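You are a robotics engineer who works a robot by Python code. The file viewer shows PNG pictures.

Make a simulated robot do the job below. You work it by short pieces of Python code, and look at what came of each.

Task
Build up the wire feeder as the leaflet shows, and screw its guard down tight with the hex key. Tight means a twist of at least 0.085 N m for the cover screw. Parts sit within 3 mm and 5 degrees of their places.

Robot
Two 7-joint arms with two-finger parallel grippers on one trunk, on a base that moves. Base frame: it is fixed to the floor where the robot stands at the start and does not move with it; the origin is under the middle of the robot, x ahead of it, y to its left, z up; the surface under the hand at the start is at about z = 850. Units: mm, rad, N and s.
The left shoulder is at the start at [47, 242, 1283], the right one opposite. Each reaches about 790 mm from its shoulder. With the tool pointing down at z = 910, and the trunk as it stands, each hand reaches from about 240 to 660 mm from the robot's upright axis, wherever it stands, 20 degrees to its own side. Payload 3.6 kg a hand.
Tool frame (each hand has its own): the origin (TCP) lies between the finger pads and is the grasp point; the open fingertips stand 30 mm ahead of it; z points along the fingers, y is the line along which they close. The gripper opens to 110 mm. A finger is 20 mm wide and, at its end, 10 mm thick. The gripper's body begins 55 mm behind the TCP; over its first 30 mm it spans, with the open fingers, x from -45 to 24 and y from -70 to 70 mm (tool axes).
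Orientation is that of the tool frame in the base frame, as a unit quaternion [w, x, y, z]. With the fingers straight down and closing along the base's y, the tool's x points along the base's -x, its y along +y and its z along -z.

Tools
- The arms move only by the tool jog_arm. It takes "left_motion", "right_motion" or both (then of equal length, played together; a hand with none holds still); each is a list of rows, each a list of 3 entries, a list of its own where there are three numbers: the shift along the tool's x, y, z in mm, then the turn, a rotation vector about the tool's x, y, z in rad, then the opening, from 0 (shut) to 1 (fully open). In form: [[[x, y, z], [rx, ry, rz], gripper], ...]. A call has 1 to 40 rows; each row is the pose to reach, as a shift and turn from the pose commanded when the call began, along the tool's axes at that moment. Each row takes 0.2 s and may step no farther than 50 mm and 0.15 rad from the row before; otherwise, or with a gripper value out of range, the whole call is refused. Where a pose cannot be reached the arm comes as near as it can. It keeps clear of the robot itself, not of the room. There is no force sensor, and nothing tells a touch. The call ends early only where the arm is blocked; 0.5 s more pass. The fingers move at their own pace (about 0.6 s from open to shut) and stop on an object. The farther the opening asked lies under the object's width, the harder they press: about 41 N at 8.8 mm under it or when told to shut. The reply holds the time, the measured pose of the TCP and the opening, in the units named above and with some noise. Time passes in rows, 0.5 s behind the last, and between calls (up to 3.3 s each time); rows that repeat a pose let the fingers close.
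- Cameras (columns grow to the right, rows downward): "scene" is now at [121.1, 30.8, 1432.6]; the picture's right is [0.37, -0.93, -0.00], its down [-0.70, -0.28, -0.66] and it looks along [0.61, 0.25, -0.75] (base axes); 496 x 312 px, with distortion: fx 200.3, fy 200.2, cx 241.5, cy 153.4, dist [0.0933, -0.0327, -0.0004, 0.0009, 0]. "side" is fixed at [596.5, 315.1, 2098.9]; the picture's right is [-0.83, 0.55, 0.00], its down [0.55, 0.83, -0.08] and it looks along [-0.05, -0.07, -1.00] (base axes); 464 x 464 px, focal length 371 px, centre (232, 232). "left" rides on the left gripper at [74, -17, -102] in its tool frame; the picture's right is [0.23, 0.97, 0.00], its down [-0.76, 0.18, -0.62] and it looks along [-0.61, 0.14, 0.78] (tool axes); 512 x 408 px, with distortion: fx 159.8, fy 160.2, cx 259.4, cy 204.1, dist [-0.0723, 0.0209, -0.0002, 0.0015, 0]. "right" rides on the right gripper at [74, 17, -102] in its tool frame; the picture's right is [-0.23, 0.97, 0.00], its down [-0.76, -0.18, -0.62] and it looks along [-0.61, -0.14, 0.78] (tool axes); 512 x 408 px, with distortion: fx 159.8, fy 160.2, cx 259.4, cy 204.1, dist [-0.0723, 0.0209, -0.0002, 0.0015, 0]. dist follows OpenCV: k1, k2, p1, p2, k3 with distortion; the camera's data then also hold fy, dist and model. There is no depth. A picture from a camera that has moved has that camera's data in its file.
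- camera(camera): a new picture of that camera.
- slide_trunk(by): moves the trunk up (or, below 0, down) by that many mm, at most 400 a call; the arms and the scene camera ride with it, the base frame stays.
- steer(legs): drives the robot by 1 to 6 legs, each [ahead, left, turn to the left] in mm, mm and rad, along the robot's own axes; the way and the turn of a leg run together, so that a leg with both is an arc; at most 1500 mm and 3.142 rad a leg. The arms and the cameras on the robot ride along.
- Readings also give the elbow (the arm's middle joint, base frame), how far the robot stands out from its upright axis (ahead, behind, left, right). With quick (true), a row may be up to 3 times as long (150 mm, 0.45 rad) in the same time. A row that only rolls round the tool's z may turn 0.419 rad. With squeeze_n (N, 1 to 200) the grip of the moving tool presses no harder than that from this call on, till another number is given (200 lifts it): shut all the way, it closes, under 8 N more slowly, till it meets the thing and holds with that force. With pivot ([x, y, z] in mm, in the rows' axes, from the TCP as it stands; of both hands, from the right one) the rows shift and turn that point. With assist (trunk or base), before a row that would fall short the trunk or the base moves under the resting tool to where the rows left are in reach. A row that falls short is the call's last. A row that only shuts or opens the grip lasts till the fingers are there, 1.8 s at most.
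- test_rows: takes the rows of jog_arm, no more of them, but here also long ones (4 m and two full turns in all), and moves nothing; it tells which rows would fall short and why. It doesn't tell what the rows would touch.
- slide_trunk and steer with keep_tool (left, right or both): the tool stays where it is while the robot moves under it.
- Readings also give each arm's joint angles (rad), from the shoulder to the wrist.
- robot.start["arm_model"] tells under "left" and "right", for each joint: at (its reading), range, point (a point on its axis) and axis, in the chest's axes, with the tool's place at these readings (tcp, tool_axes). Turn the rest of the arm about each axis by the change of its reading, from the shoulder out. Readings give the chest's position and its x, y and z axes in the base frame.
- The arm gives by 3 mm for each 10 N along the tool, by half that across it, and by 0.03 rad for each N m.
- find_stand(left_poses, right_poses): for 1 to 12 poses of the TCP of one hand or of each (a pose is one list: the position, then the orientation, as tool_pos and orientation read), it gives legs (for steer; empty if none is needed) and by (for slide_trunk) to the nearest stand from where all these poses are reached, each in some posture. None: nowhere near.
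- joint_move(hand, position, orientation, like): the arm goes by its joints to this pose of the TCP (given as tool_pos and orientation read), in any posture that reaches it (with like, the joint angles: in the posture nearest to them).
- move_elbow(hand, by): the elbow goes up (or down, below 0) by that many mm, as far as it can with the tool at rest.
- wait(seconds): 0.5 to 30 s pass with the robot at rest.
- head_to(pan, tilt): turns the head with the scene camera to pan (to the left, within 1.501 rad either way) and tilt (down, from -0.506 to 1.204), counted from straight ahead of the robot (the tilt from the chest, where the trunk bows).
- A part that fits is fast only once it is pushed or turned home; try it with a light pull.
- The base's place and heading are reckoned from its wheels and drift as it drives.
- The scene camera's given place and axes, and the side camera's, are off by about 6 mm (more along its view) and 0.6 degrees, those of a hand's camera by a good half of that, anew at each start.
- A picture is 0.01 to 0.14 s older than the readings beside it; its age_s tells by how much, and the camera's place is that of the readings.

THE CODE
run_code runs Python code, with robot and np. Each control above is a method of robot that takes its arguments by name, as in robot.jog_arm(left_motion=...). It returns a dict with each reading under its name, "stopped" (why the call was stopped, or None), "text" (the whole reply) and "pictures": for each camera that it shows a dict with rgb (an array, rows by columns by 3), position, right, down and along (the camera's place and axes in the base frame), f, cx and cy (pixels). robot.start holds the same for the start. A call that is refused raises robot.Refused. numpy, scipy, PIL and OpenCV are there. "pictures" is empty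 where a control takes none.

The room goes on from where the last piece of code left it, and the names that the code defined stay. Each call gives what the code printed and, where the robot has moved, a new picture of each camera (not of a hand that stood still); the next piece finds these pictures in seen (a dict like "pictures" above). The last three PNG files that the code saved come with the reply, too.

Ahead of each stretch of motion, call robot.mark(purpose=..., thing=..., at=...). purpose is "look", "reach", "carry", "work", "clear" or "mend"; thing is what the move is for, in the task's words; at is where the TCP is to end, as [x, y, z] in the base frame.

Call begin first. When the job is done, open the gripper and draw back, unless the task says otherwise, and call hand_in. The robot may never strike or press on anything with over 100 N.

Request:
begin()

```text
The code runs in /workdir/runs/start0.
clock: 0.0
left_tool_pos: [323.1, 380.9, 1206.0]
left_orientation: [0.0, -0.001, 1.0, 0.0]
left_width: 109.7
left_joint angles: [1.319, 1.424, -0.801, 2.182, 2.836, -2.567, 1.822]
left_elbow: [115.2, 549.2, 1280.6]
right_tool_pos: [491.9, -355.6, 1200.9]
right_orientation: [0.0, 0.0, 1.0, 0.0]
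right_width: 110.2
right_joint angles: [1.848, 0.979, -1.518, 1.541, -2.269, 2.25, 2.913]
right_elbow: [240.2, -482.9, 1322.8]
trunk travel left (down, up): [-398.0, 365.0]
robot x, y, heading: [-1.0, -0.7, -0.001]
stands out: [540.0, 270.0, 617.0, 550.0]
chest position: [27.1, 0.0, 1284.3]
chest axes: [[0.9972, 0.0, -0.0746], [0.0, 1.0, 0.0], [0.0746, 0.0, 0.9972]]
head pan, tilt: [0.384, 0.85]
at 0 s; pictures: scene, right, left, side
```

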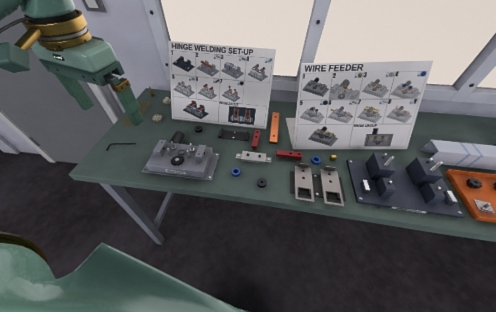

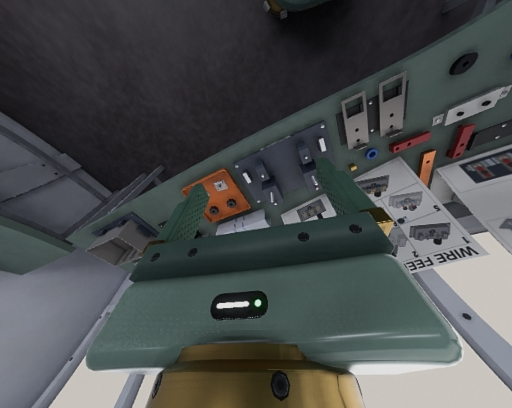

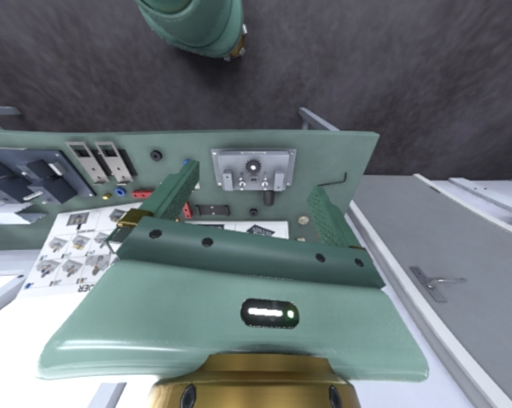

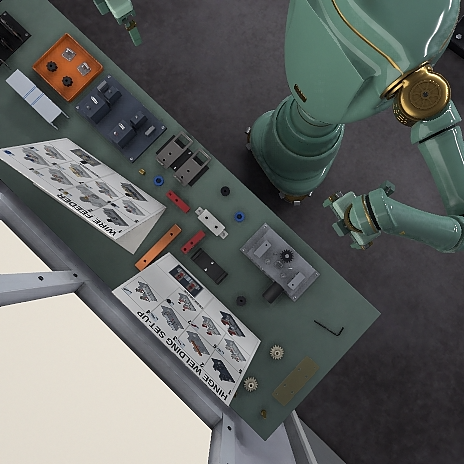

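```python
from PIL import Image
import cv2
print(robot.start.keys())
for k,p in robot.start['pictures'].items():
    print(k,{a:(b if a!='rgb' else b.shape) for a,b in p.items()})
def crop(p,box,s,name):
    im=Image.fromarray(np.asarray(p['rgb']).astype(np.uint8)).crop(box)
    im=im.resize((int(im.width*s),int(im.height*s)),Image.LANCZOS); im.save(name)
P=robot.start['pictures']
crop(P['scene'],(280,50,450,165),7,'a.png')
crop(P['side'],(0,0,464,464),3,'b.png')
crop(P['scene'],(60,80,360,220),5,'c.png')
print(robot.start['arm_model'])
```

```text
dict_keys(['stopped', 'text', 'clock', 'left_tool_pos', 'left_orientation', 'left_width', 'left_joint angles', 'left_elbow', 'right_tool_pos', 'right_orientation', 'right_width', 'right_joint angles', 'right_elbow', 'trunk travel left (down, up)', 'robot x, y, heading', 'stands out', 'chest position', 'chest axes', 'head pan, tilt', 'pictures', 'arm_model'])
scene {'position': array([ 121.1,   30.8, 1432.6]), 'right': array([ 3.745e-01, -9.272e-01, -1.000e-04]), 'down': array([-0.6972, -0.2815, -0.6592]), 'along': array([ 0.6112,  0.247 , -0.7519]), 'f': 200.3, 'cx': 241.5, 'cy': 153.4, 'fy': 200.2, 'dist': array([ 0.0933, -0.0327, -0.0004,  0.0009,  0.    ]), 'model': 'radial', 'age_s': 0.037, 'rgb': (312, 496, 3)}
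right {'position': array([ 418.3, -338.2, 1302.4]), 'right': array([ 0.2281,  0.9736, -0.0012]), 'down': array([ 0.7622, -0.1779,  0.6225]), 'along': array([ 0.6058, -0.1429, -0.7827]), 'f': 159.8, 'cx': 259.4, 'cy': 204.1, 'fy': 160.2, 'dist': array([-0.0723,  0.0209, -0.0002,  0.0015,  0.    ]), 'model': 'radial', 'age_s': 0.029, 'rgb': (408, 512, 3)}
left {'position': array([ 250.9,  362.9, 1309. ]), 'right': array([-2.293e-01,  9.734e-01,  7.000e-04]), 'down': array([0.7622, 0.1792, 0.6221]), 'along': array([ 0.6053,  0.1432, -0.783 ]), 'f': 159.8, 'cx': 259.4, 'cy': 204.1, 'fy': 160.2, 'dist': array([-0.0723,  0.0209, -0.0002,  0.0015,  0.    ]), 'model': 'radial', 'age_s': 0.044, 'rgb': (408, 512, 3)}
side {'position': array([ 596.5,  315.1, 2098.9]), 'right': array([-0.8348,  0.5505,  0.    ]), 'down': array([ 0.5487,  0.832 , -0.0822]), 'along': array([-0.0453, -0.0686, -0.9966]), 'f': 370.8, 'cx': 232.0, 'cy': 232.0, 'age_s': 0.042, 'rgb': (464, 464, 3)}
{'left': {'at': [1.31877, 1.42506, -0.8018, 2.18131, 2.83668, -2.56808, 1.82247], 'range': [[-1.15192, 2.96706], [-0.40143, 2.56563], [-2.56563, 2.56563], [0.03491, 2.51327], [-2.86234, 2.86234], [-2.86234, 2.86234], [-3.00197, 3.00197]], 'point': [[19.5, 173.6, 0.2], [19.5, 241.7, 0.2], [32.6, 334.3, -3.1], [88.5, 547.3, 3.4], [163.9, 509.1, 50.3], [286.4, 381.2, 134.0], [290.5, 381.2, 79.2]], 'axis': [[0.0, -1.0, 0.0], [0.2489, 0.0, 0.9685], [-0.1407, -0.9894, 0.0361], [0.4875, -0.101, -0.8673], [-0.6254, 0.6528, -0.4276], [-0.8739, 0.2147, 0.4362], [-0.0746, 0.0, 0.9972]], 'slides': [False, False, False, False, False, False, False], 'tcp': [300.5, 381.2, -55.5], 'tool_axes': [[-0.9972, -0.0011, -0.0746], [-0.0011, 1.0, -0.0001], [0.0746, 0.0, -0.9972]]}, 'right': {'at': [1.84795, 0.97843, -1.51913, 1.54165, -2.2691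, 2.24921, 2.91295], 'range': [[-1.15192, 2.96706], [-0.40143, 2.56563], [-2.56563, 2.56563], [0.03491, 2.51327], [-2.86234, 2.86234], [-2.86234, 2.86234], [-3.00197, 3.00197]], 'point': [[19.5, -173.7, 0.2], [19.5, -241.7, 0.2], [69.7, -319.4, 14.5], [209.8, -484.3, 56.0], [298.4, -459.8, 86.1], [454.7, -355.4, 141.1], [458.8, -355.4, 86.3]], 'axis': [[0.0, -1.0, 0.0], [0.2739, 0.0, -0.9617], [0.537, -0.8296, 0.1529], [-0.3147, -0.0288, 0.9487], [0.798, 0.5332, 0.2809], [0.2335, 0.8435, -0.4838], [0.0747, 0.0004, -0.9972]], 'slides': [False, False, False, False, False, False, False], 'tcp': [468.8, -355.4, -48.3], 'tool_axes': [[-0.9972, 0.0005, -0.0747], [0.0005, 1.0, 0.0004], [0.0747, 0.0004, -0.9972]]}}
at 0 s; pictures: a.png, b.png, c.png
```

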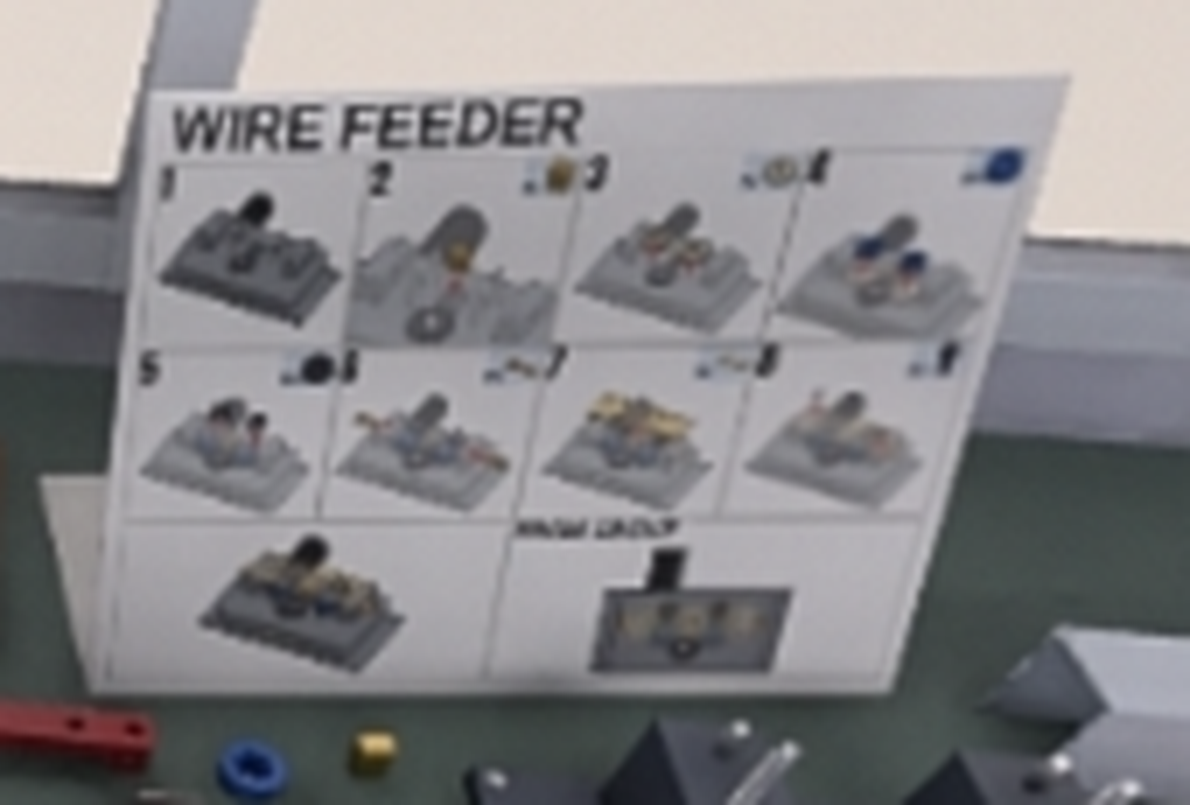

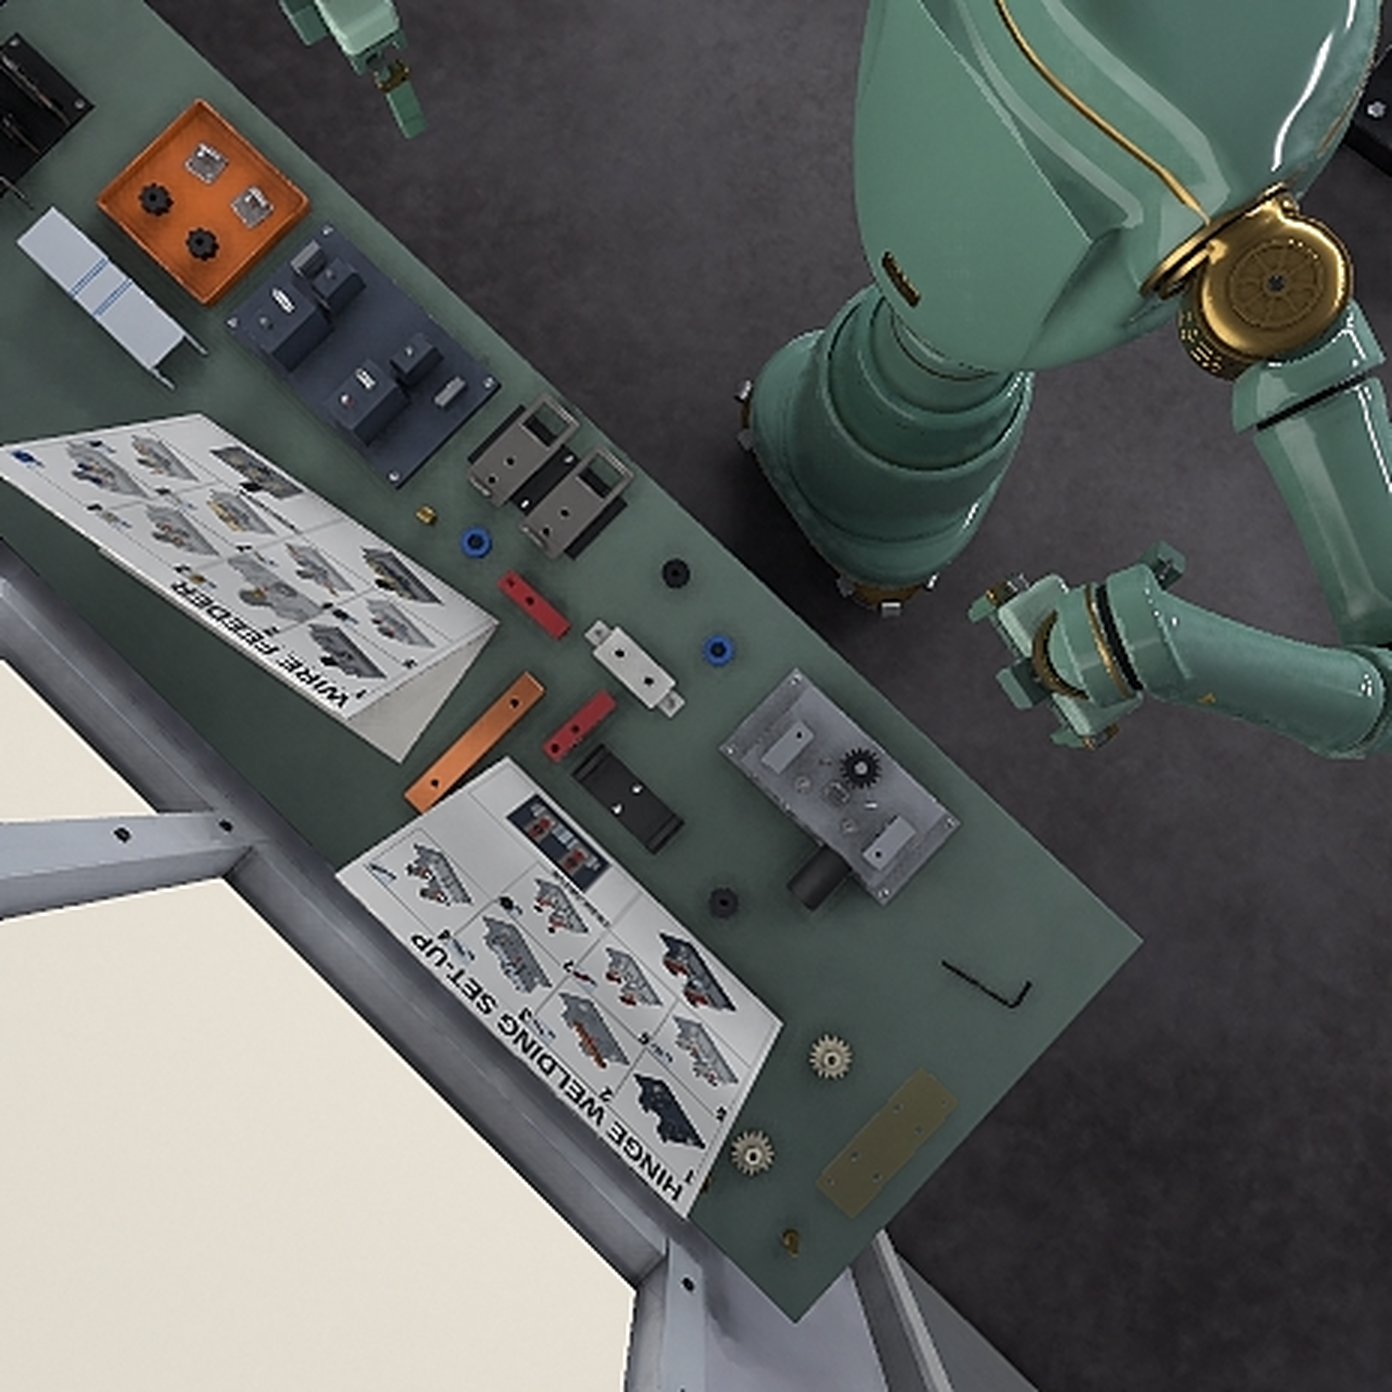

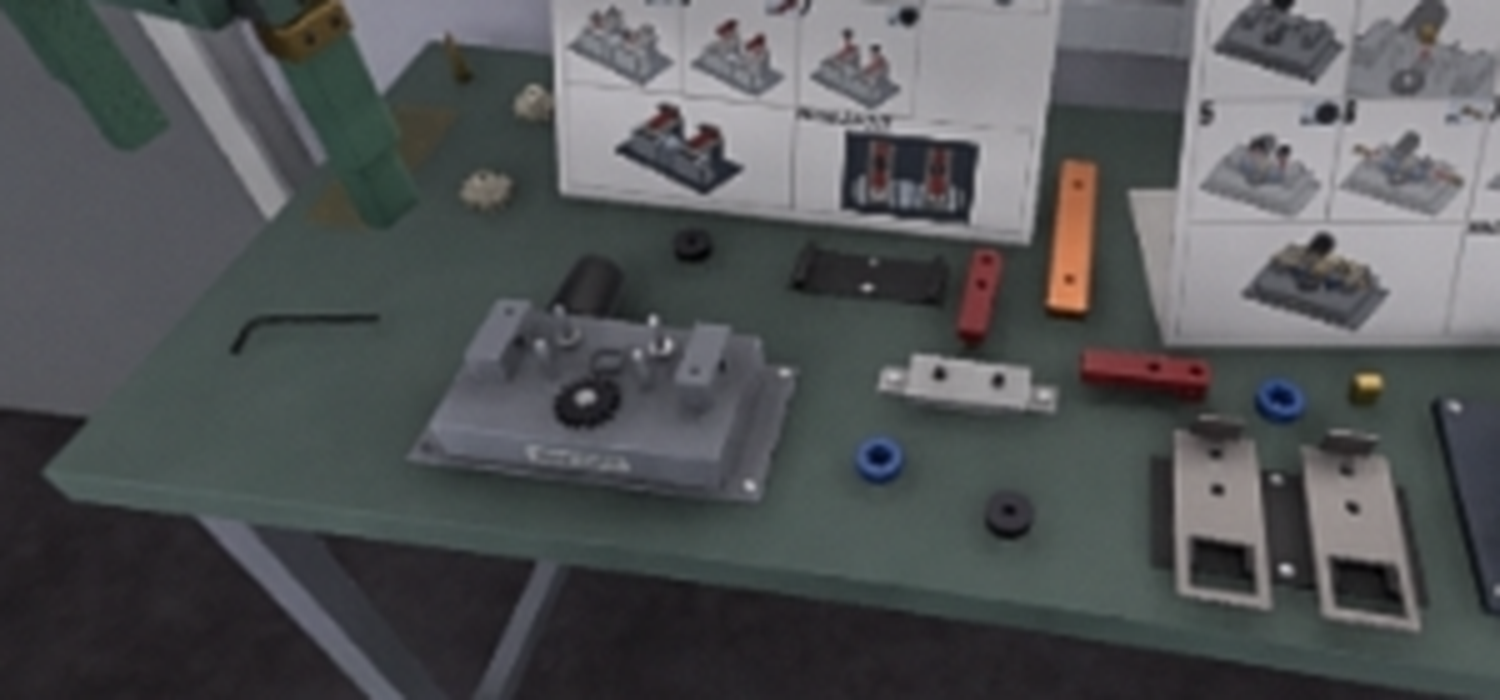

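```python
from scipy.spatial.transform import Rotation as Rot
def Kmat(p): return np.array([[p['f'],0,p['cx']],[0,p.get('fy',p['f']),p['cy']],[0,0,1.]])
def Dist(p): return np.array(p.get('dist',np.zeros(5)),float)
def Rc(p):
    R=np.array([p['right'],p['down'],p['along']],float).T
    u,s,vt=np.linalg.svd(R); return u@vt
def ray(p,u,v):
    xy=cv2.undistortPointsIter(np.array([[[u,v]]],float),Kmat(p),Dist(p),None,None,(cv2.TERM_CRITERIA_COUNT|cv2.TERM_CRITERIA_EPS,100,1e-10))[0,0]
    d=Rc(p)@np.array([xy[0],xy[1],1.]); return d/np.linalg.norm(d)
def onz(p,u,v,z=850):
    d=ray(p,u,v); o=np.array(p['position'],float); return o+d*(z-o[2])/d[2]
def proj(p,X):
    X=np.atleast_2d(np.array(X,float)); c=(X-np.array(p['position']))@Rc(p)
    x=c[:,0]/c[:,2]; y=c[:,1]/c[:,2]; k1,k2,p1,p2,k3=Dist(p); r2=x*x+y*y
    f=1+k1*r2+k2*r2*r2+k3*r2**3
    xd=x*f+2*p1*x*y+p2*(r2+2*x*x); yd=y*f+p1*(r2+2*y*y)+2*p2*x*y
    K=Kmat(p); return np.stack([K[0,0]*xd+K[0,2],K[1,1]*yd+K[1,2]],1)
def tri(obs):
    A=np.zeros((3,3));b=np.zeros(3)
    for p,u,v in obs:
        d=ray(p,u,v);M=np.eye(3)-np.outer(d,d);A+=M;b+=M@np.array(p['position'])
    X=np.linalg.solve(A,b)
    return X,[np.round(proj(p,X)[0]-[u,v],1) for p,u,v in obs]
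def avg(cam,n=8):
    ps=[robot.camera(camera=cam)['pictures'][cam] for i in range(n)]
    q=dict(ps[-1]); q['rgb']=np.mean([np.asarray(p['rgb'],float) for p in ps],0)
    for k in('position','right','down','along'): q[k]=np.mean([p[k] for p in ps],0)
    return q
np.set_printoptions(precision=2,suppress=True,linewidth=150)
S=avg('side'); H=avg('scene'); L0=avg('left'); R0=avg('right')
print(robot.camera(camera='side')['text'])
for n,(u,v),z in [('brassblk',(427,515),860),('blue1',(477,542),860),('blue2',(718,650),860),('blk1',(676,573),860),('blk2',(723,902),860),('gear1',(831,1057),860),('gear2',(752,1153),860),('guard',(887,1142),852),('guide',(791,1243),860),('key0',(943,962),852),('keyc',(1015,1004),852),('key1',(1030,983),852),('base0',(797,668),852),('base1',(720,748),852),('base2',(885,906),852),('base3',(960,823),852),('tab0',(1143,940),850),('tab1',(795,1322),850),('tab2',(145,0),850),('leafBL',(498,622),850),('leafBR',(202,413),850),('leafback',(402,762),850),('hBL',(783,1023),850),('hBR',(507,755),850)]:
    print(n,onz(S,(u+.5)/3-.5,(v+.5)/3-.5,z))
print(tri([(S,348/3,717/3),(H,280+150/7,50+90/7)]))
print(tri([(S,498/3,622/3),(H,280+90/7,50+693/7)]))
print(tri([(S,202/3,413/3),(H,280+893/7,50+693/7)]))
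crop(S,(215,200,400,450),6,'a.png')
crop(L0,(180,120,390,260),7,'b.png')
crop(R0,(270,60,512,290),5,'c.png')
```

```text
taken
brassblk [ 681.66 -111.27  860.  ]
blue1 [651.05 -53.89 860.  ]
blue2 [491.44 198.62 860.  ]
blk1 [482.73  99.62 860.  ]
blk2 [640.98 434.59 860.  ]
gear1 [634.91 638.33 860.  ]
gear2 [762.87 675.43 860.  ]
guard [634.8 749.  852. ]
guide [779.87 776.6  860.  ]
key0 [474.8 623.5 852. ]
keyc [434.41 704.57 852.  ]
key1 [407.68 695.02 852.  ]
base0 [427.7  263.93 852.  ]
base1 [549.91 291.31 852.  ]
base2 [493.9  537.79 852.  ]
base3 [372.76 508.21 852.  ]
tab0 [276.29 726.08 850.  ]
tab1 [823.39 850.85 850.  ]
tab2 [ 629.8  -825.42  850.  ]
leafBL [681.02  33.85 850.  ]
leafBR [ 834.76 -358.22  850.  ]
leafback [856.11 108.09 850.  ]
hBL [658.87 581.56 850.  ]
hBR [753.62 166.29 850.  ]
(array([ 817.51,   96.82, 1121.17]), [array([0.6, 0.6]), array([ 0.7, -0.1])])
(array([679.01,  41.29, 863.87]), [array([0.6, 0.6]), array([ 0.8, -0.1])])
(array([ 831.52, -343.62,  865.31]), [array([0.7, 1.1]), array([ 1.6, -0. ])])
at 0 s; pictures: a.png, b.png, c.png
```

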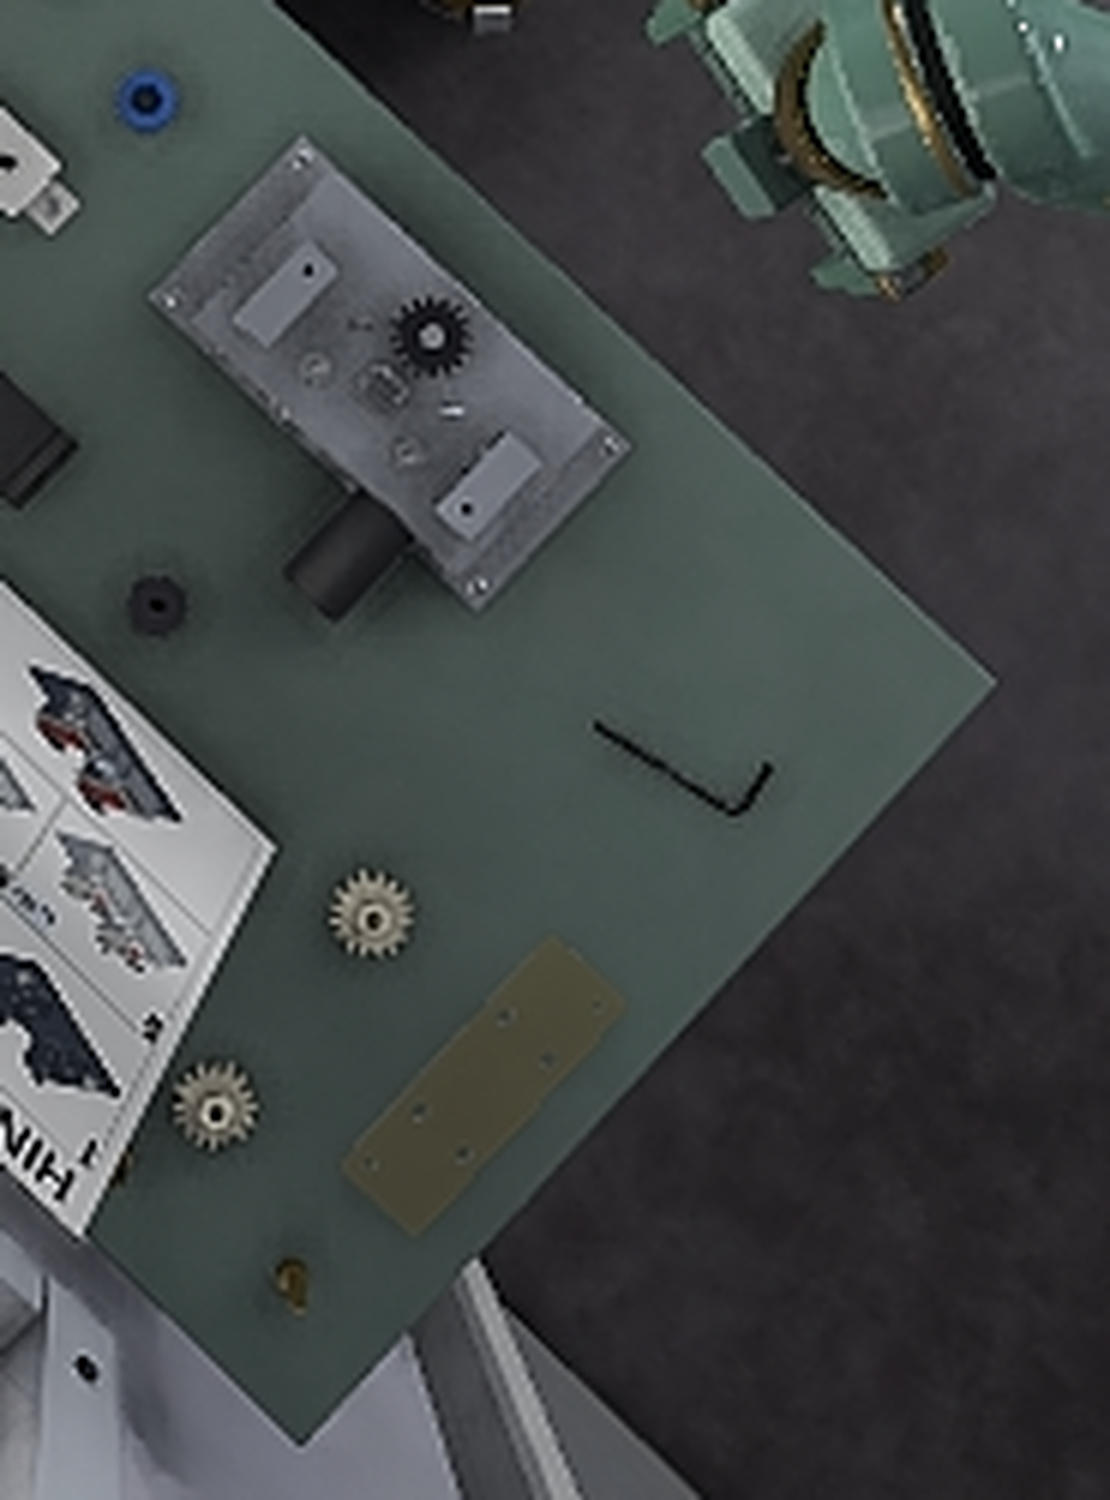

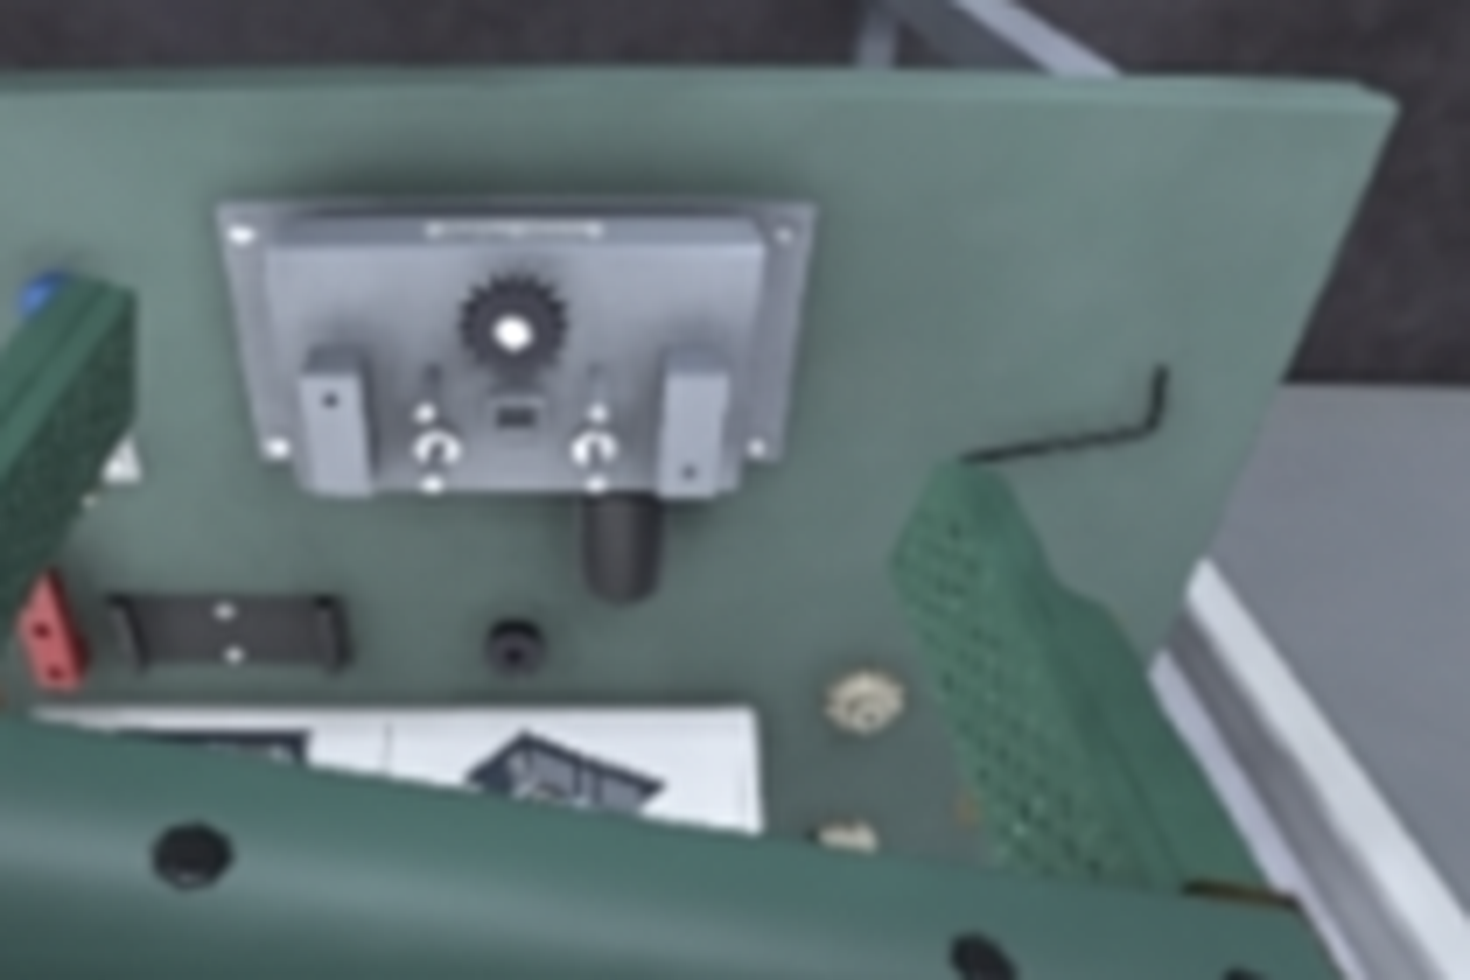

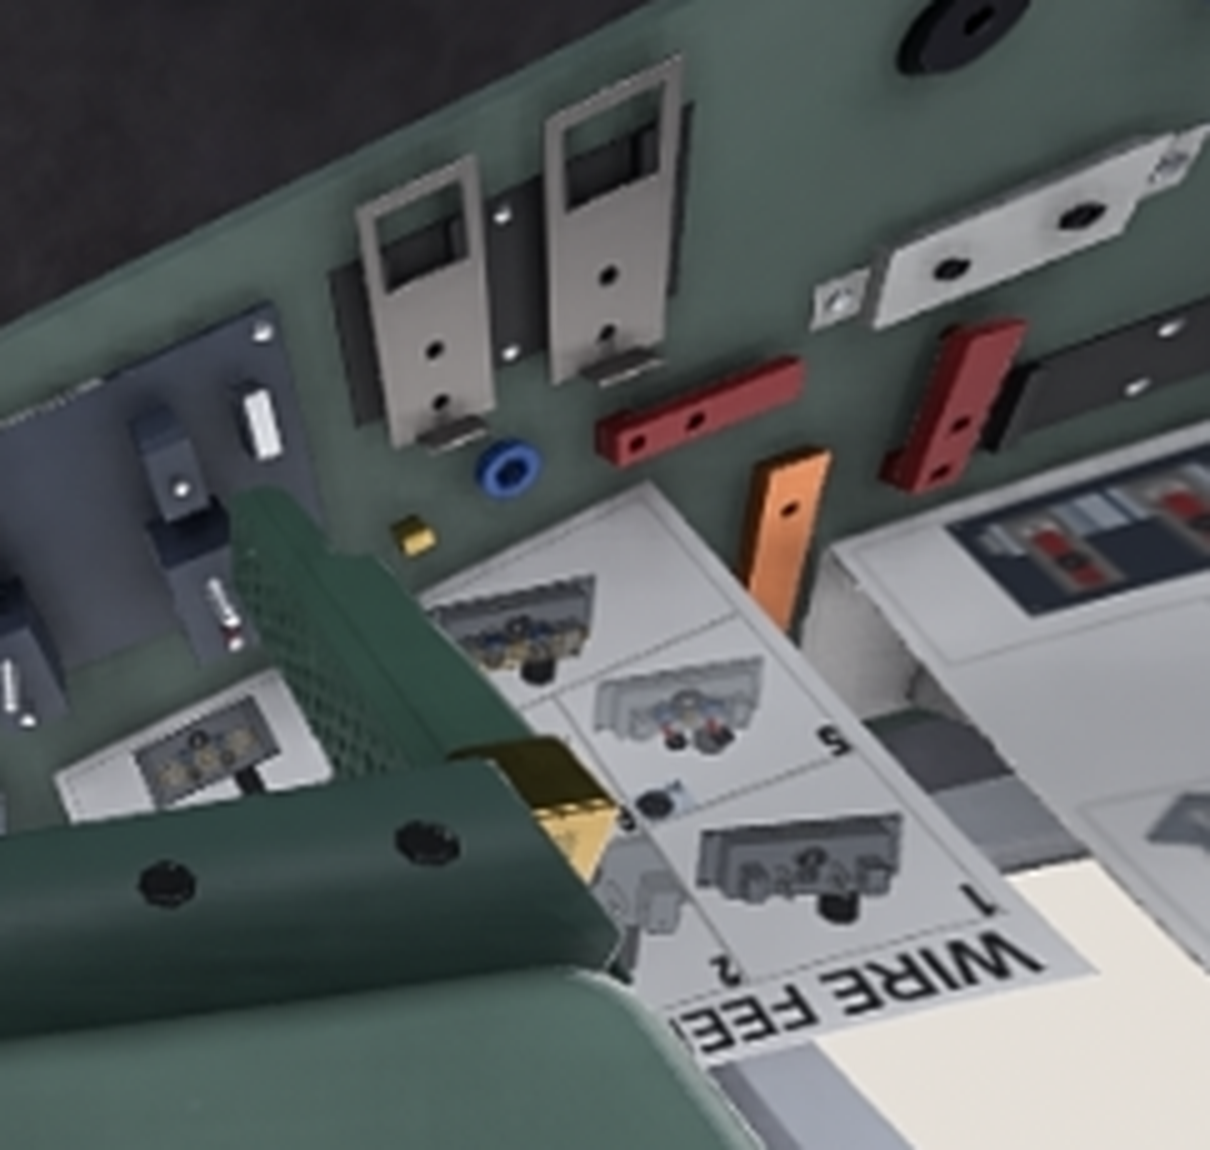

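```python
for i in range(5):
    r=robot.camera(camera='right'); p=r['pictures']['right']; print(r.keys(),p['position'],np.round(p['along'],4).tolist(),p['age_s'])
print([m for m in dir(robot) if not m.startswith('_')])
import inspect
try: print(robot.jog_arm.__doc__, inspect.signature(robot.jog_arm))
except Exception as e: print(e)
def Rdown(yaw,pitch=0,roll=0):
    # fingers down, camera behind; yaw about z; pitch>0 swings the fingers forward
    R0=np.array([[-1,0,0],[0,1,0],[0,0,-1.]])
    return Rot.from_euler('z',yaw).as_matrix()@Rot.from_euler('y',-pitch).as_matrix()@Rot.from_euler('x',roll).as_matrix()@R0
def quat(R):
    q=Rot.from_matrix(R).as_quat(); return [float(q[3]),float(q[0]),float(q[1]),float(q[2])]
def Rq(q): return Rot.from_quat([q[1],q[2],q[3],q[0]]).as_matrix()
def pose(p,R): return [float(x) for x in p]+quat(R)
print(Rdown(0,0.5)[:,2])
for name,kw in [('block R',dict(right_poses=[pose([682,-111,870],Rdown(0.22))])),
  ('block+feeder R',dict(right_poses=[pose([682,-111,870],Rdown(0.22)),pose([465,400,920],Rdown(0.22))])),
  ('guide L',dict(left_poses=[pose([780,777,870],Rdown(0.22)),pose([810,655,870],Rdown(0.22))])),
  ('guide+feeder L',dict(left_poses=[pose([780,777,870],Rdown(0.22)),pose([810,655,870],Rdown(0.22)),pose([465,400,920],Rdown(0.22))])),
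  ]:
    r=robot.find_stand(**kw); print(name,r)
```

```text
dict_keys(['stopped', 'text', 'taken', 'pictures']) [ 418.3 -338.2 1302.4] [0.6058, -0.1429, -0.7827] 0.029
dict_keys(['stopped', 'text', 'taken', 'pictures']) [ 418.3 -338.2 1302.4] [0.6058, -0.1429, -0.7827] 0.029
dict_keys(['stopped', 'text', 'taken', 'pictures']) [ 418.3 -338.2 1302.4] [0.6058, -0.1429, -0.7827] 0.029
dict_keys(['stopped', 'text', 'taken', 'pictures']) [ 418.3 -338.2 1302.4] [0.6058, -0.1429, -0.7827] 0.029
dict_keys(['stopped', 'text', 'taken', 'pictures']) [ 418.3 -338.2 1302.4] [0.6058, -0.1429, -0.7827] 0.029
['Refused', 'start']
None (**given)
[ 0.48  0.   -0.88]
block R {'stopped': None, 'text': 'legs: [[150.0, 75.0, 0.0]]\nby: -100.0', 'legs': [[150.0, 75.0, 0.0]], 'by': -100.0, 'pictures': {}}
block+feeder R {'stopped': None, 'text': 'legs: [[150.0, 225.0, 0.0]]\nby: -100.0', 'legs': [[150.0, 225.0, 0.0]], 'by': -100.0, 'pictures': {}}
guide L {'stopped': None, 'text': 'legs: [[225.0, 375.0, 0.0], [0.0, 0.0, -0.262]]\nby: -100.0', 'legs': [[225.0, 375.0, 0.0], [0.0, 0.0, -0.262]], 'by': -100.0, 'pictures': {}}
guide+feeder L {'stopped': None, 'text': 'legs: [[150.0, 450.0, 0.0], [0.0, 0.0, -0.524]]\nby: -100.0', 'legs': [[150.0, 450.0, 0.0], [0.0, 0.0, -0.524]], 'by': -100.0, 'pictures': {}}
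at 0 s; pictures: scene, side
```

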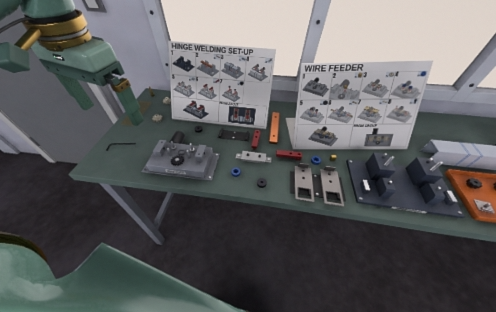

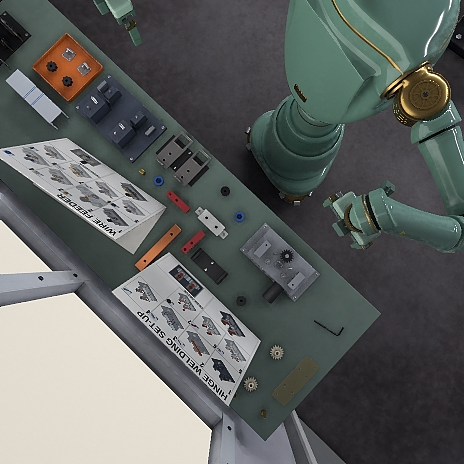

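```python
from scipy.optimize import least_squares
AM=robot.start['arm_model']
def fk(hand,q,frames=False):
    m=AM[hand]; R=np.eye(3); t=np.zeros(3); pts=[];axs=[]
    for i in range(7):
        a=np.array(m['axis'][i]); a=a/np.linalg.norm(a); p=np.array(m['point'][i])
        pts.append(R@p+t); axs.append(R@a)
        Ri=Rot.from_rotvec(a*(q[i]-m['at'][i])).as_matrix()
        t=R@(p-Ri@p)+t; R=R@Ri
    pos=R@np.array(m['tcp'])+t; Rt=R@np.array(m['tool_axes']).T
    return (pos,Rt,np.array(pts),np.array(axs)) if frames else (pos,Rt)
CH0=np.array(robot.start['chest position']); CR0=np.array(robot.start['chest axes']).T
def chest(x,y,h,dz):
    Rz=Rot.from_euler('z',h).as_matrix(); return Rz@(CH0+[0,0,dz])+[x,y,0],Rz@CR0
def ik(hand,p,R,ch,q0,it=60,margin=0.03):
    cp,cR=ch; pl=cR.T@(np.array(p,float)-cp); Rl=cR.T@R
    lo,hi=np.array(AM[hand]['range']).T; lo=lo+margin; hi=hi-margin
    q=np.clip(np.array(q0,float),lo,hi)
    for k in range(it):
        pos,Rt,pts,axs=fk(hand,q,True)
        e=np.r_[(pl-pos)/300,Rot.from_matrix(Rl@Rt.T).as_rotvec()]
        if np.linalg.norm(e)<5e-4: break
        J=np.vstack([np.cross(axs,pos-pts).T/300,axs.T])
        free=np.ones(7)
        for _ in range(3):
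            Jf=J*free; dq=Jf.T@np.linalg.solve(Jf@Jf.T+1e-3*np.eye(6),e)
            bad=((q<=lo+1e-6)&(dq<0))|((q>=hi-1e-6)&(dq>0))
            if not bad.any(): break
            free[bad]=0
        dq*=min(1,0.4/(np.abs(dq).max()+1e-9)); q=np.clip(q+dq,lo,hi)
    pos,Rt,pts,axs=fk(hand,q,True)
    return q,np.linalg.norm(pl-pos),np.linalg.norm(Rot.from_matrix(Rl@Rt.T).as_rotvec()),(cR@pts.T).T+cp
for h in('left','right'):
    p,R=fk(h,robot.start[h+'_joint angles']); print(CR0@p+CH0)
TH=0.222
U=np.array([np.cos(TH),np.sin(TH),0]); V=np.array([-np.sin(TH),np.cos(TH),0]); Z=np.array([0,0,1.])
def uv(u,v,z=0): return U*u+V*v+Z*z
def touv(p): return np.array([np.dot(p,U),np.dot(p,V),p[2]])
qL=robot.start['left_joint angles']; qR=robot.start['right_joint angles']
for st in [(200,150,-100),(240,220,-100),(240,260,-150),(260,260,-150)]:
    b=uv(st[0],st[1]); ch=chest(b[0],b[1],TH,st[2]); print(st)
    for n,h,p,R in [('block','right',uv(640,-259,882),Rdown(TH)),('blue1','right',uv(623,-196,882),Rdown(TH)),('feedR','right',uv(545,288,925),Rdown(TH)),('feedL','left',uv(545,288,925),Rdown(TH)),('gear2','left',uv(893,490,882),Rdown(TH)),('guard','left',uv(785,590,882),Rdown(TH)),('guide1','left',uv(915,585,882),Rdown(TH,0.9))]:
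        q,e,er,pts=ik(h,p,R,ch,qL if h=='left' else qR); print('  ',n,q,round(e,1),round(er,3))
# robot outline in the side picture
im=cv2.resize(np.asarray(S['rgb']).astype(np.uint8),None,fx=3,fy=3,interpolation=cv2.INTER_CUBIC)
for z,r,c in[(100,250,(255,0,0)),(850,120,(255,255,0)),(1000,150,(0,255,255)),(1280,150,(255,0,255))]:
    a=np.linspace(0,6.283,100); pp=proj(S,np.c_[r*np.cos(a),r*np.sin(a),z+0*a])*3+1
    cv2.polylines(im,[pp.astype(np.int32)],True,c,1)
Image.fromarray(im[:800,600:]).save('a.png')
im=cv2.resize(np.asarray(L0['rgb']).astype(np.uint8),None,fx=2,fy=2,interpolation=cv2.INTER_CUBIC)
for z,r,c in[(100,250,(255,0,0)),(500,150,(255,255,255)),(850,120,(255,255,0))]:
    a=np.linspace(-1,2,100); pp=proj(L0,np.c_[r*np.cos(a),r*np.sin(a),z+0*a])*2+.5
    cv2.polylines(im,[pp.astype(np.int32)],False,c,1)
Image.fromarray(im).save('b.png')
```

```text
[ 322.77  380.7  1206.72]
[ 490.96 -355.63 1201.53]
(200, 150, -100)
   block [ 0.79  1.09 -0.78  1.69 -2.57  1.95  2.95] 0.0 0.0
   blue1 [ 0.65  0.95 -0.62  1.86 -2.82  2.19  2.97] 0.0 0.0
   feedR [ 1.37 -0.37 -1.23  0.76 -2.83  2.5   2.97] 88.1 0.445
   feedL [ 1.05  0.65 -1.16  2.21  2.08 -2.36  2.29] 0.0 0.0
   gear2 [ 1.47  0.19 -0.49  0.06  0.9  -1.64  0.36] 62.0 0.136
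   guard [ 1.14  0.54 -0.54  0.69  1.4  -2.02  0.56] 0.1 0.0
   guide1 [ 0.98  0.5  -0.44  0.7   1.01 -0.76 -0.02] 0.1 0.0
(240, 220, -100)
   block [ 0.89  1.35 -1.03  1.7  -2.25  1.66  2.96] 0.0 0.0
   blue1 [ 0.39  1.16 -0.41  1.91 -2.62  2.01  2.95] 0.0 0.0
   feedR [ 1.38 -0.3  -1.32  0.91 -2.83  2.65  2.97] 106.4 0.496
   feedL [ 1.13  0.44 -1.32  2.22  2.08 -2.36  2.55] 0.0 0.0
   gear2 [ 1.44  0.07 -0.45  0.08  0.95 -1.69  0.49] 15.9 0.037
   guard [ 0.95  0.64 -0.63  1.21  1.67 -2.2   1.01] 0.0 0.0
   guide1 [ 0.77  0.57 -0.49  1.2   0.78 -0.93  0.5 ] 0.0 0.0
(240, 260, -150)
   block [ 1.44  1.44 -1.53  1.63 -2.12  1.69  2.83] 0.0 0.0
   blue1 [ 0.75  1.4  -0.77  1.87 -2.31  1.85  2.97] 0.0 0.0
   feedR [ 1.42  0.03 -1.23  1.42 -2.83  2.83  2.97] 100.5 0.463
   feedL [ 1.28  0.29 -1.31  2.16  2.28 -2.42  2.71] 0.0 0.0
   gear2 [ 1.41  0.05 -0.42  0.32  1.06 -1.97  0.73] 7.4 0.017
   guard [ 1.03  0.62 -0.65  1.32  1.85 -2.42  1.29] 0.0 0.0
   guide1 [ 0.8   0.54 -0.49  1.35  0.77 -1.15  0.66] 0.0 0.0
(260, 260, -150)
   block [ 1.43  1.5  -1.54  1.71 -2.12  1.67  2.85] 0.0 0.0
   blue1 [ 0.37  1.42 -0.38  1.94 -2.33  1.87  2.97] 0.0 0.0
   feedR [ 1.39  0.05 -1.22  1.48 -2.83  2.83  2.97] 108.9 0.487
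   feedL [ 1.3   0.28 -1.34  2.22  2.28 -2.39  2.77] 0.0 0.0
   gear2 [ 1.28  0.11 -0.46  0.61  1.24 -2.18  0.93] 0.0 0.0
   guard [ 1.    0.69 -0.7   1.44  1.92 -2.4   1.35] 0.1 0.0
   guide1 [ 0.75  0.59 -0.49  1.46  0.78 -1.18  0.72] 0.0 0.0
at 0 s; pictures: a.png, b.png
```

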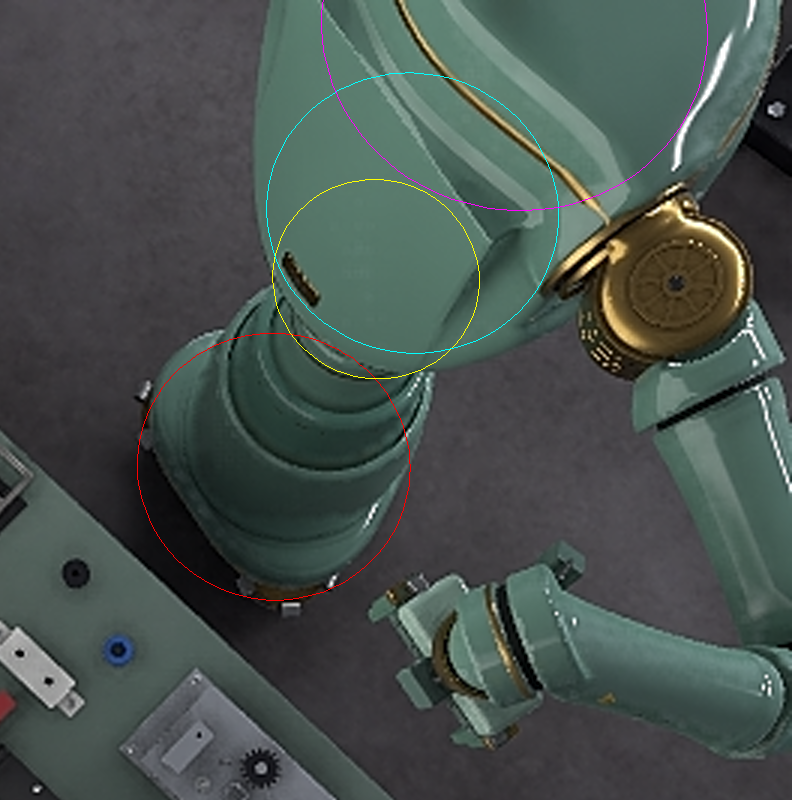

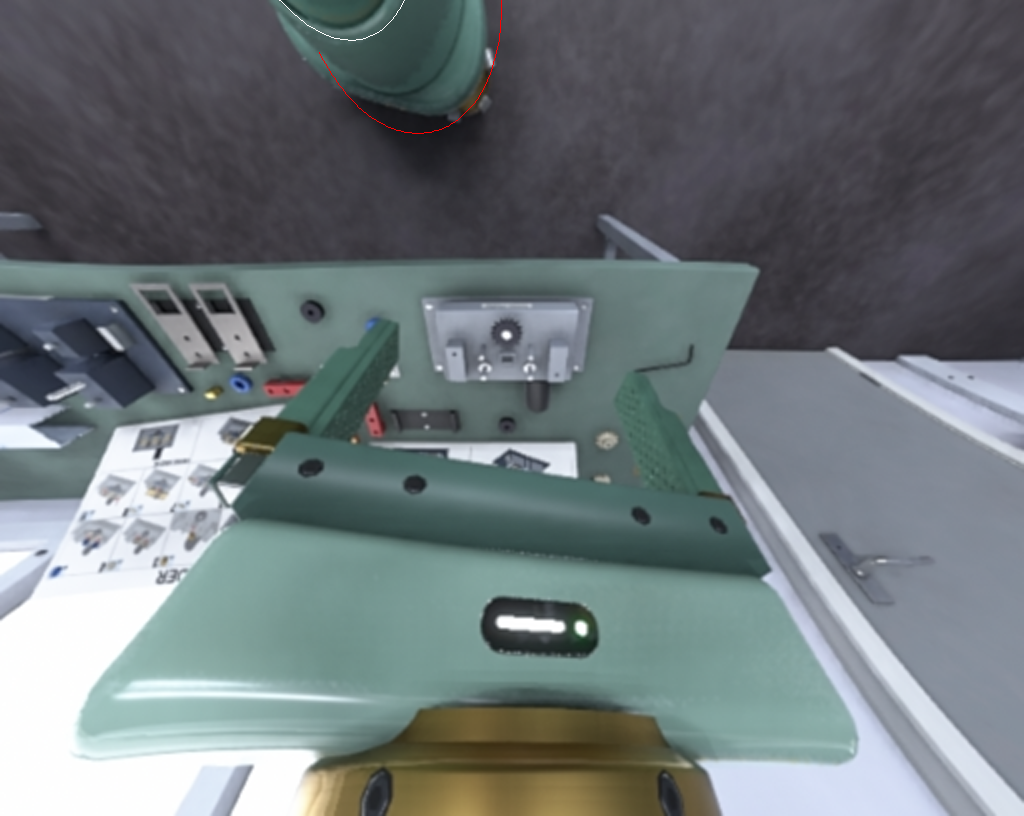

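```python
rng=np.random.default_rng(0)
def sols(hand,p,R,ch,n=25,margin=0.05):
    lo,hi=np.array(AM[hand]['range']).T; out=[]
    for i in range(n):
        q0=lo+(hi-lo)*rng.random(7); q0[:4]=np.array([1.0,0.8,-0.9,1.7])+rng.normal(size=4)*0.4
        q,e,er,pts=ik(hand,p,R,ch,q0,margin=margin,it=40)
        if e<1 and er<0.01: out.append((q,pts))
    return out
def scan(hand,p,ch,yaws,pitch=0,n=10):
    for y in yaws:
        s=sols(hand,p,Rdown(TH+np.radians(y),pitch),ch,n)
        txt=''
        for sg in(1,-1):
            ss=[a for a in s if np.sign(a[0][5])==sg]
            if ss:
                b=max(ss,key=lambda a:np.min(np.minimum(a[0]-np.array(AM[hand]['range'])[:,0],np.array(AM[hand]['range'])[:,1]-a[0])))
                txt+=f'  {b[0]} elb{touv(b[1][3]).round()}'
        print('   ',y,txt)
import time;t=time.time()
st=(200,190,-100); b=uv(st[0],st[1]); ch=chest(b[0],b[1],TH,st[2])
print('feed R'); scan('right',uv(545,288,925),ch,range(-180,180,45))
print('feed L'); scan('left',uv(545,288,925),ch,range(-180,180,45))
print('block R'); scan('right',uv(640,-259,882),ch,range(-180,180,45))
print(time.time()-t)
```

```text
feed R
    -180   [ 1.34 -0.07 -1.5   1.62 -2.56  2.06  0.96] elb[ 542.   -1. 1093.]
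    -135   [ 1.46 -0.07 -1.61  1.62 -2.36  1.89  0.3 ] elb[ 550.   -1. 1124.]  [ 1.48 -0.07 -1.63  1.62  1.99 -1.86 -1.65] elb[ 551.   -1. 1131.]
    -90   [ 1.53 -0.07 -1.67  1.62 -2.25  1.79 -0.43] elb[ 553.   -0. 1144.]
    -45   [ 2.02 -0.25 -2.15  1.62 -1.44  1.09 -1.04] elb[ 528.   49. 1277.]  [ 1.73 -0.11 -1.86  1.61  2.08 -1.51  2.93] elb[ 553.   11. 1199.]
    0   [ 1.51 -0.07 -1.66  1.61 -2.28  1.81 -2.01] elb[ 553.   -0. 1139.]  [ 1.76 -0.12 -1.9   1.61  2.09 -1.46  2.12] elb[ 552.   14. 1208.]
    45   [ 0.97 -0.17 -1.14  1.61  2.77  2.77  2.6 ] elb[ 491.   26. 1003.]  [ 1.45 -0.07 -1.6   1.61  1.99 -1.9   1.51] elb[ 550.   -1. 1123.]
    90   [ 1.67 -0.1  -1.81  1.61 -2.02  1.58  2.81] elb[ 554.    7. 1185.]  [ 1.19 -0.09 -1.35  1.61  1.96 -2.32  0.88] elb[ 526.    6. 1053.]
    135   [ 1.37 -0.07 -1.52  1.62 -2.52  2.03  1.78] elb[ 544.   -1. 1100.]  [ 1.4  -0.07 -1.55  1.62  1.98 -1.97 -0.03] elb[ 547.   -1. 1109.]
feed L
    -180   [ 1.89  0.47 -2.07  2.15 -1.97  1.33  1.26] elb[ 532.  549. 1239.]  [ 1.59  0.56 -1.75  2.15  1.94 -1.71 -1.02] elb[ 525.  573. 1161.]
    -135   [ 2.19  0.24 -2.41  2.15 -1.61  0.86  2.15] elb[ 521.  486. 1325.]  [ 1.47  0.57 -1.63  2.15  1.95 -1.85 -0.19] elb[ 520.  576. 1134.]
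    -90   [ 1.89  0.47 -2.07  2.15 -1.97  1.33  2.83] elb[ 532.  549. 1239.]  [ 1.2   0.55 -1.33  2.15  2.03 -2.21  0.73] elb[ 503.  570. 1067.]
    -45   [ 2.28  0.13 -2.52  2.15 -1.45  0.69 -2.57] elb[ 511.  454. 1349.]  [ 1.4   0.57 -1.55  2.15  1.97 -1.93  1.41] elb[ 517.  576. 1117.]
    0   [ 1.33  0.57 -1.47  2.15 -2.51  2.03 -2.27] elb[ 512.  575. 1099.]  [ 1.67  0.54 -1.83  2.15  1.93 -1.61  2.09] elb[ 528.  569. 1182.]
    45   [ 1.36  0.57 -1.51  2.15 -2.47  1.98 -1.45] elb[ 514.  576. 1108.]  [ 1.61  0.56 -1.78  2.15  1.93 -1.68  2.9 ] elb[ 526.  572. 1168.]
    90   [ 1.23  0.56 -1.37  2.15 -2.63  2.15 -0.79] elb[ 506.  572. 1077.]  [ 1.66  0.55 -1.82  2.15  1.93 -1.63 -2.61] elb[ 528.  570. 1179.]
    135   [ 1.99  0.41 -2.19  2.15 -1.86  1.18  0.52] elb[ 530.  534. 1268.]  [ 1.02  0.5  -1.15  2.15  2.13 -2.49 -1.49] elb[ 487.  557. 1026.]
block R
    -180   [-0.89  2.36  0.12  1.61 -1.13  0.78 -0.03] elb[ 446. -270. 1287.]  [ 0.78  1.14 -0.78  1.61  1.86 -1.9  -2.2 ] elb[ 359. -327. 1084.]
    -135   [ 0.84  1.16 -0.87  1.61 -2.45  1.85 -1.03] elb[ 360. -330. 1093.]  [ 0.98 -0.2   1.07  1.61 -0.   -2.39  2.13] elb[ 501.  -15. 1003.]
    -90   [ 1.22  1.23 -1.38  1.61 -2.21  1.63 -1.68] elb[ 368. -336. 1135.]  [ 0.99  1.2  -1.07  1.61  1.89 -1.75  2.47] elb[ 363. -334. 1111.]
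    -45   [ 1.45  1.23 -1.68  1.61 -2.1   1.53 -2.41] elb[ 374. -337. 1155.]  [ 1.4   1.24 -1.61  1.61  1.93 -1.55  1.63] elb[ 372. -337. 1150.]
    0   [ 0.87  1.17 -0.91  1.61 -2.43  1.83  2.91] elb[ 361. -330. 1096.]  [ 0.96  1.2  -1.04  1.61  1.88 -1.77  0.91] elb[ 362. -333. 1108.]
    45   [ 0.81  1.15 -0.83  1.61 -2.47  1.87  2.1 ] elb[ 359. -328. 1089.]  [ 0.89 -0.14  0.93  1.61  0.29 -2.58 -0.78] elb[485. -32. 981.]
    90   [ 0.48  0.71 -0.03  1.61  2.79  2.62  0.54] elb[ 367. -254.  976.]  [ 0.76  1.13 -0.75  1.61  1.86 -1.91 -0.62] elb[ 358. -326. 1081.]
    135   [ 1.36  1.24 -1.56  1.61 -2.14  1.57  0.71] elb[ 371. -337. 1147.]  [ 0.65  1.07 -0.57  1.61  1.84 -2.03 -1.38] elb[ 357. -318. 1060.]
1.3948132991790771
at 0 s; pictures: none, as the robot has not moved
```

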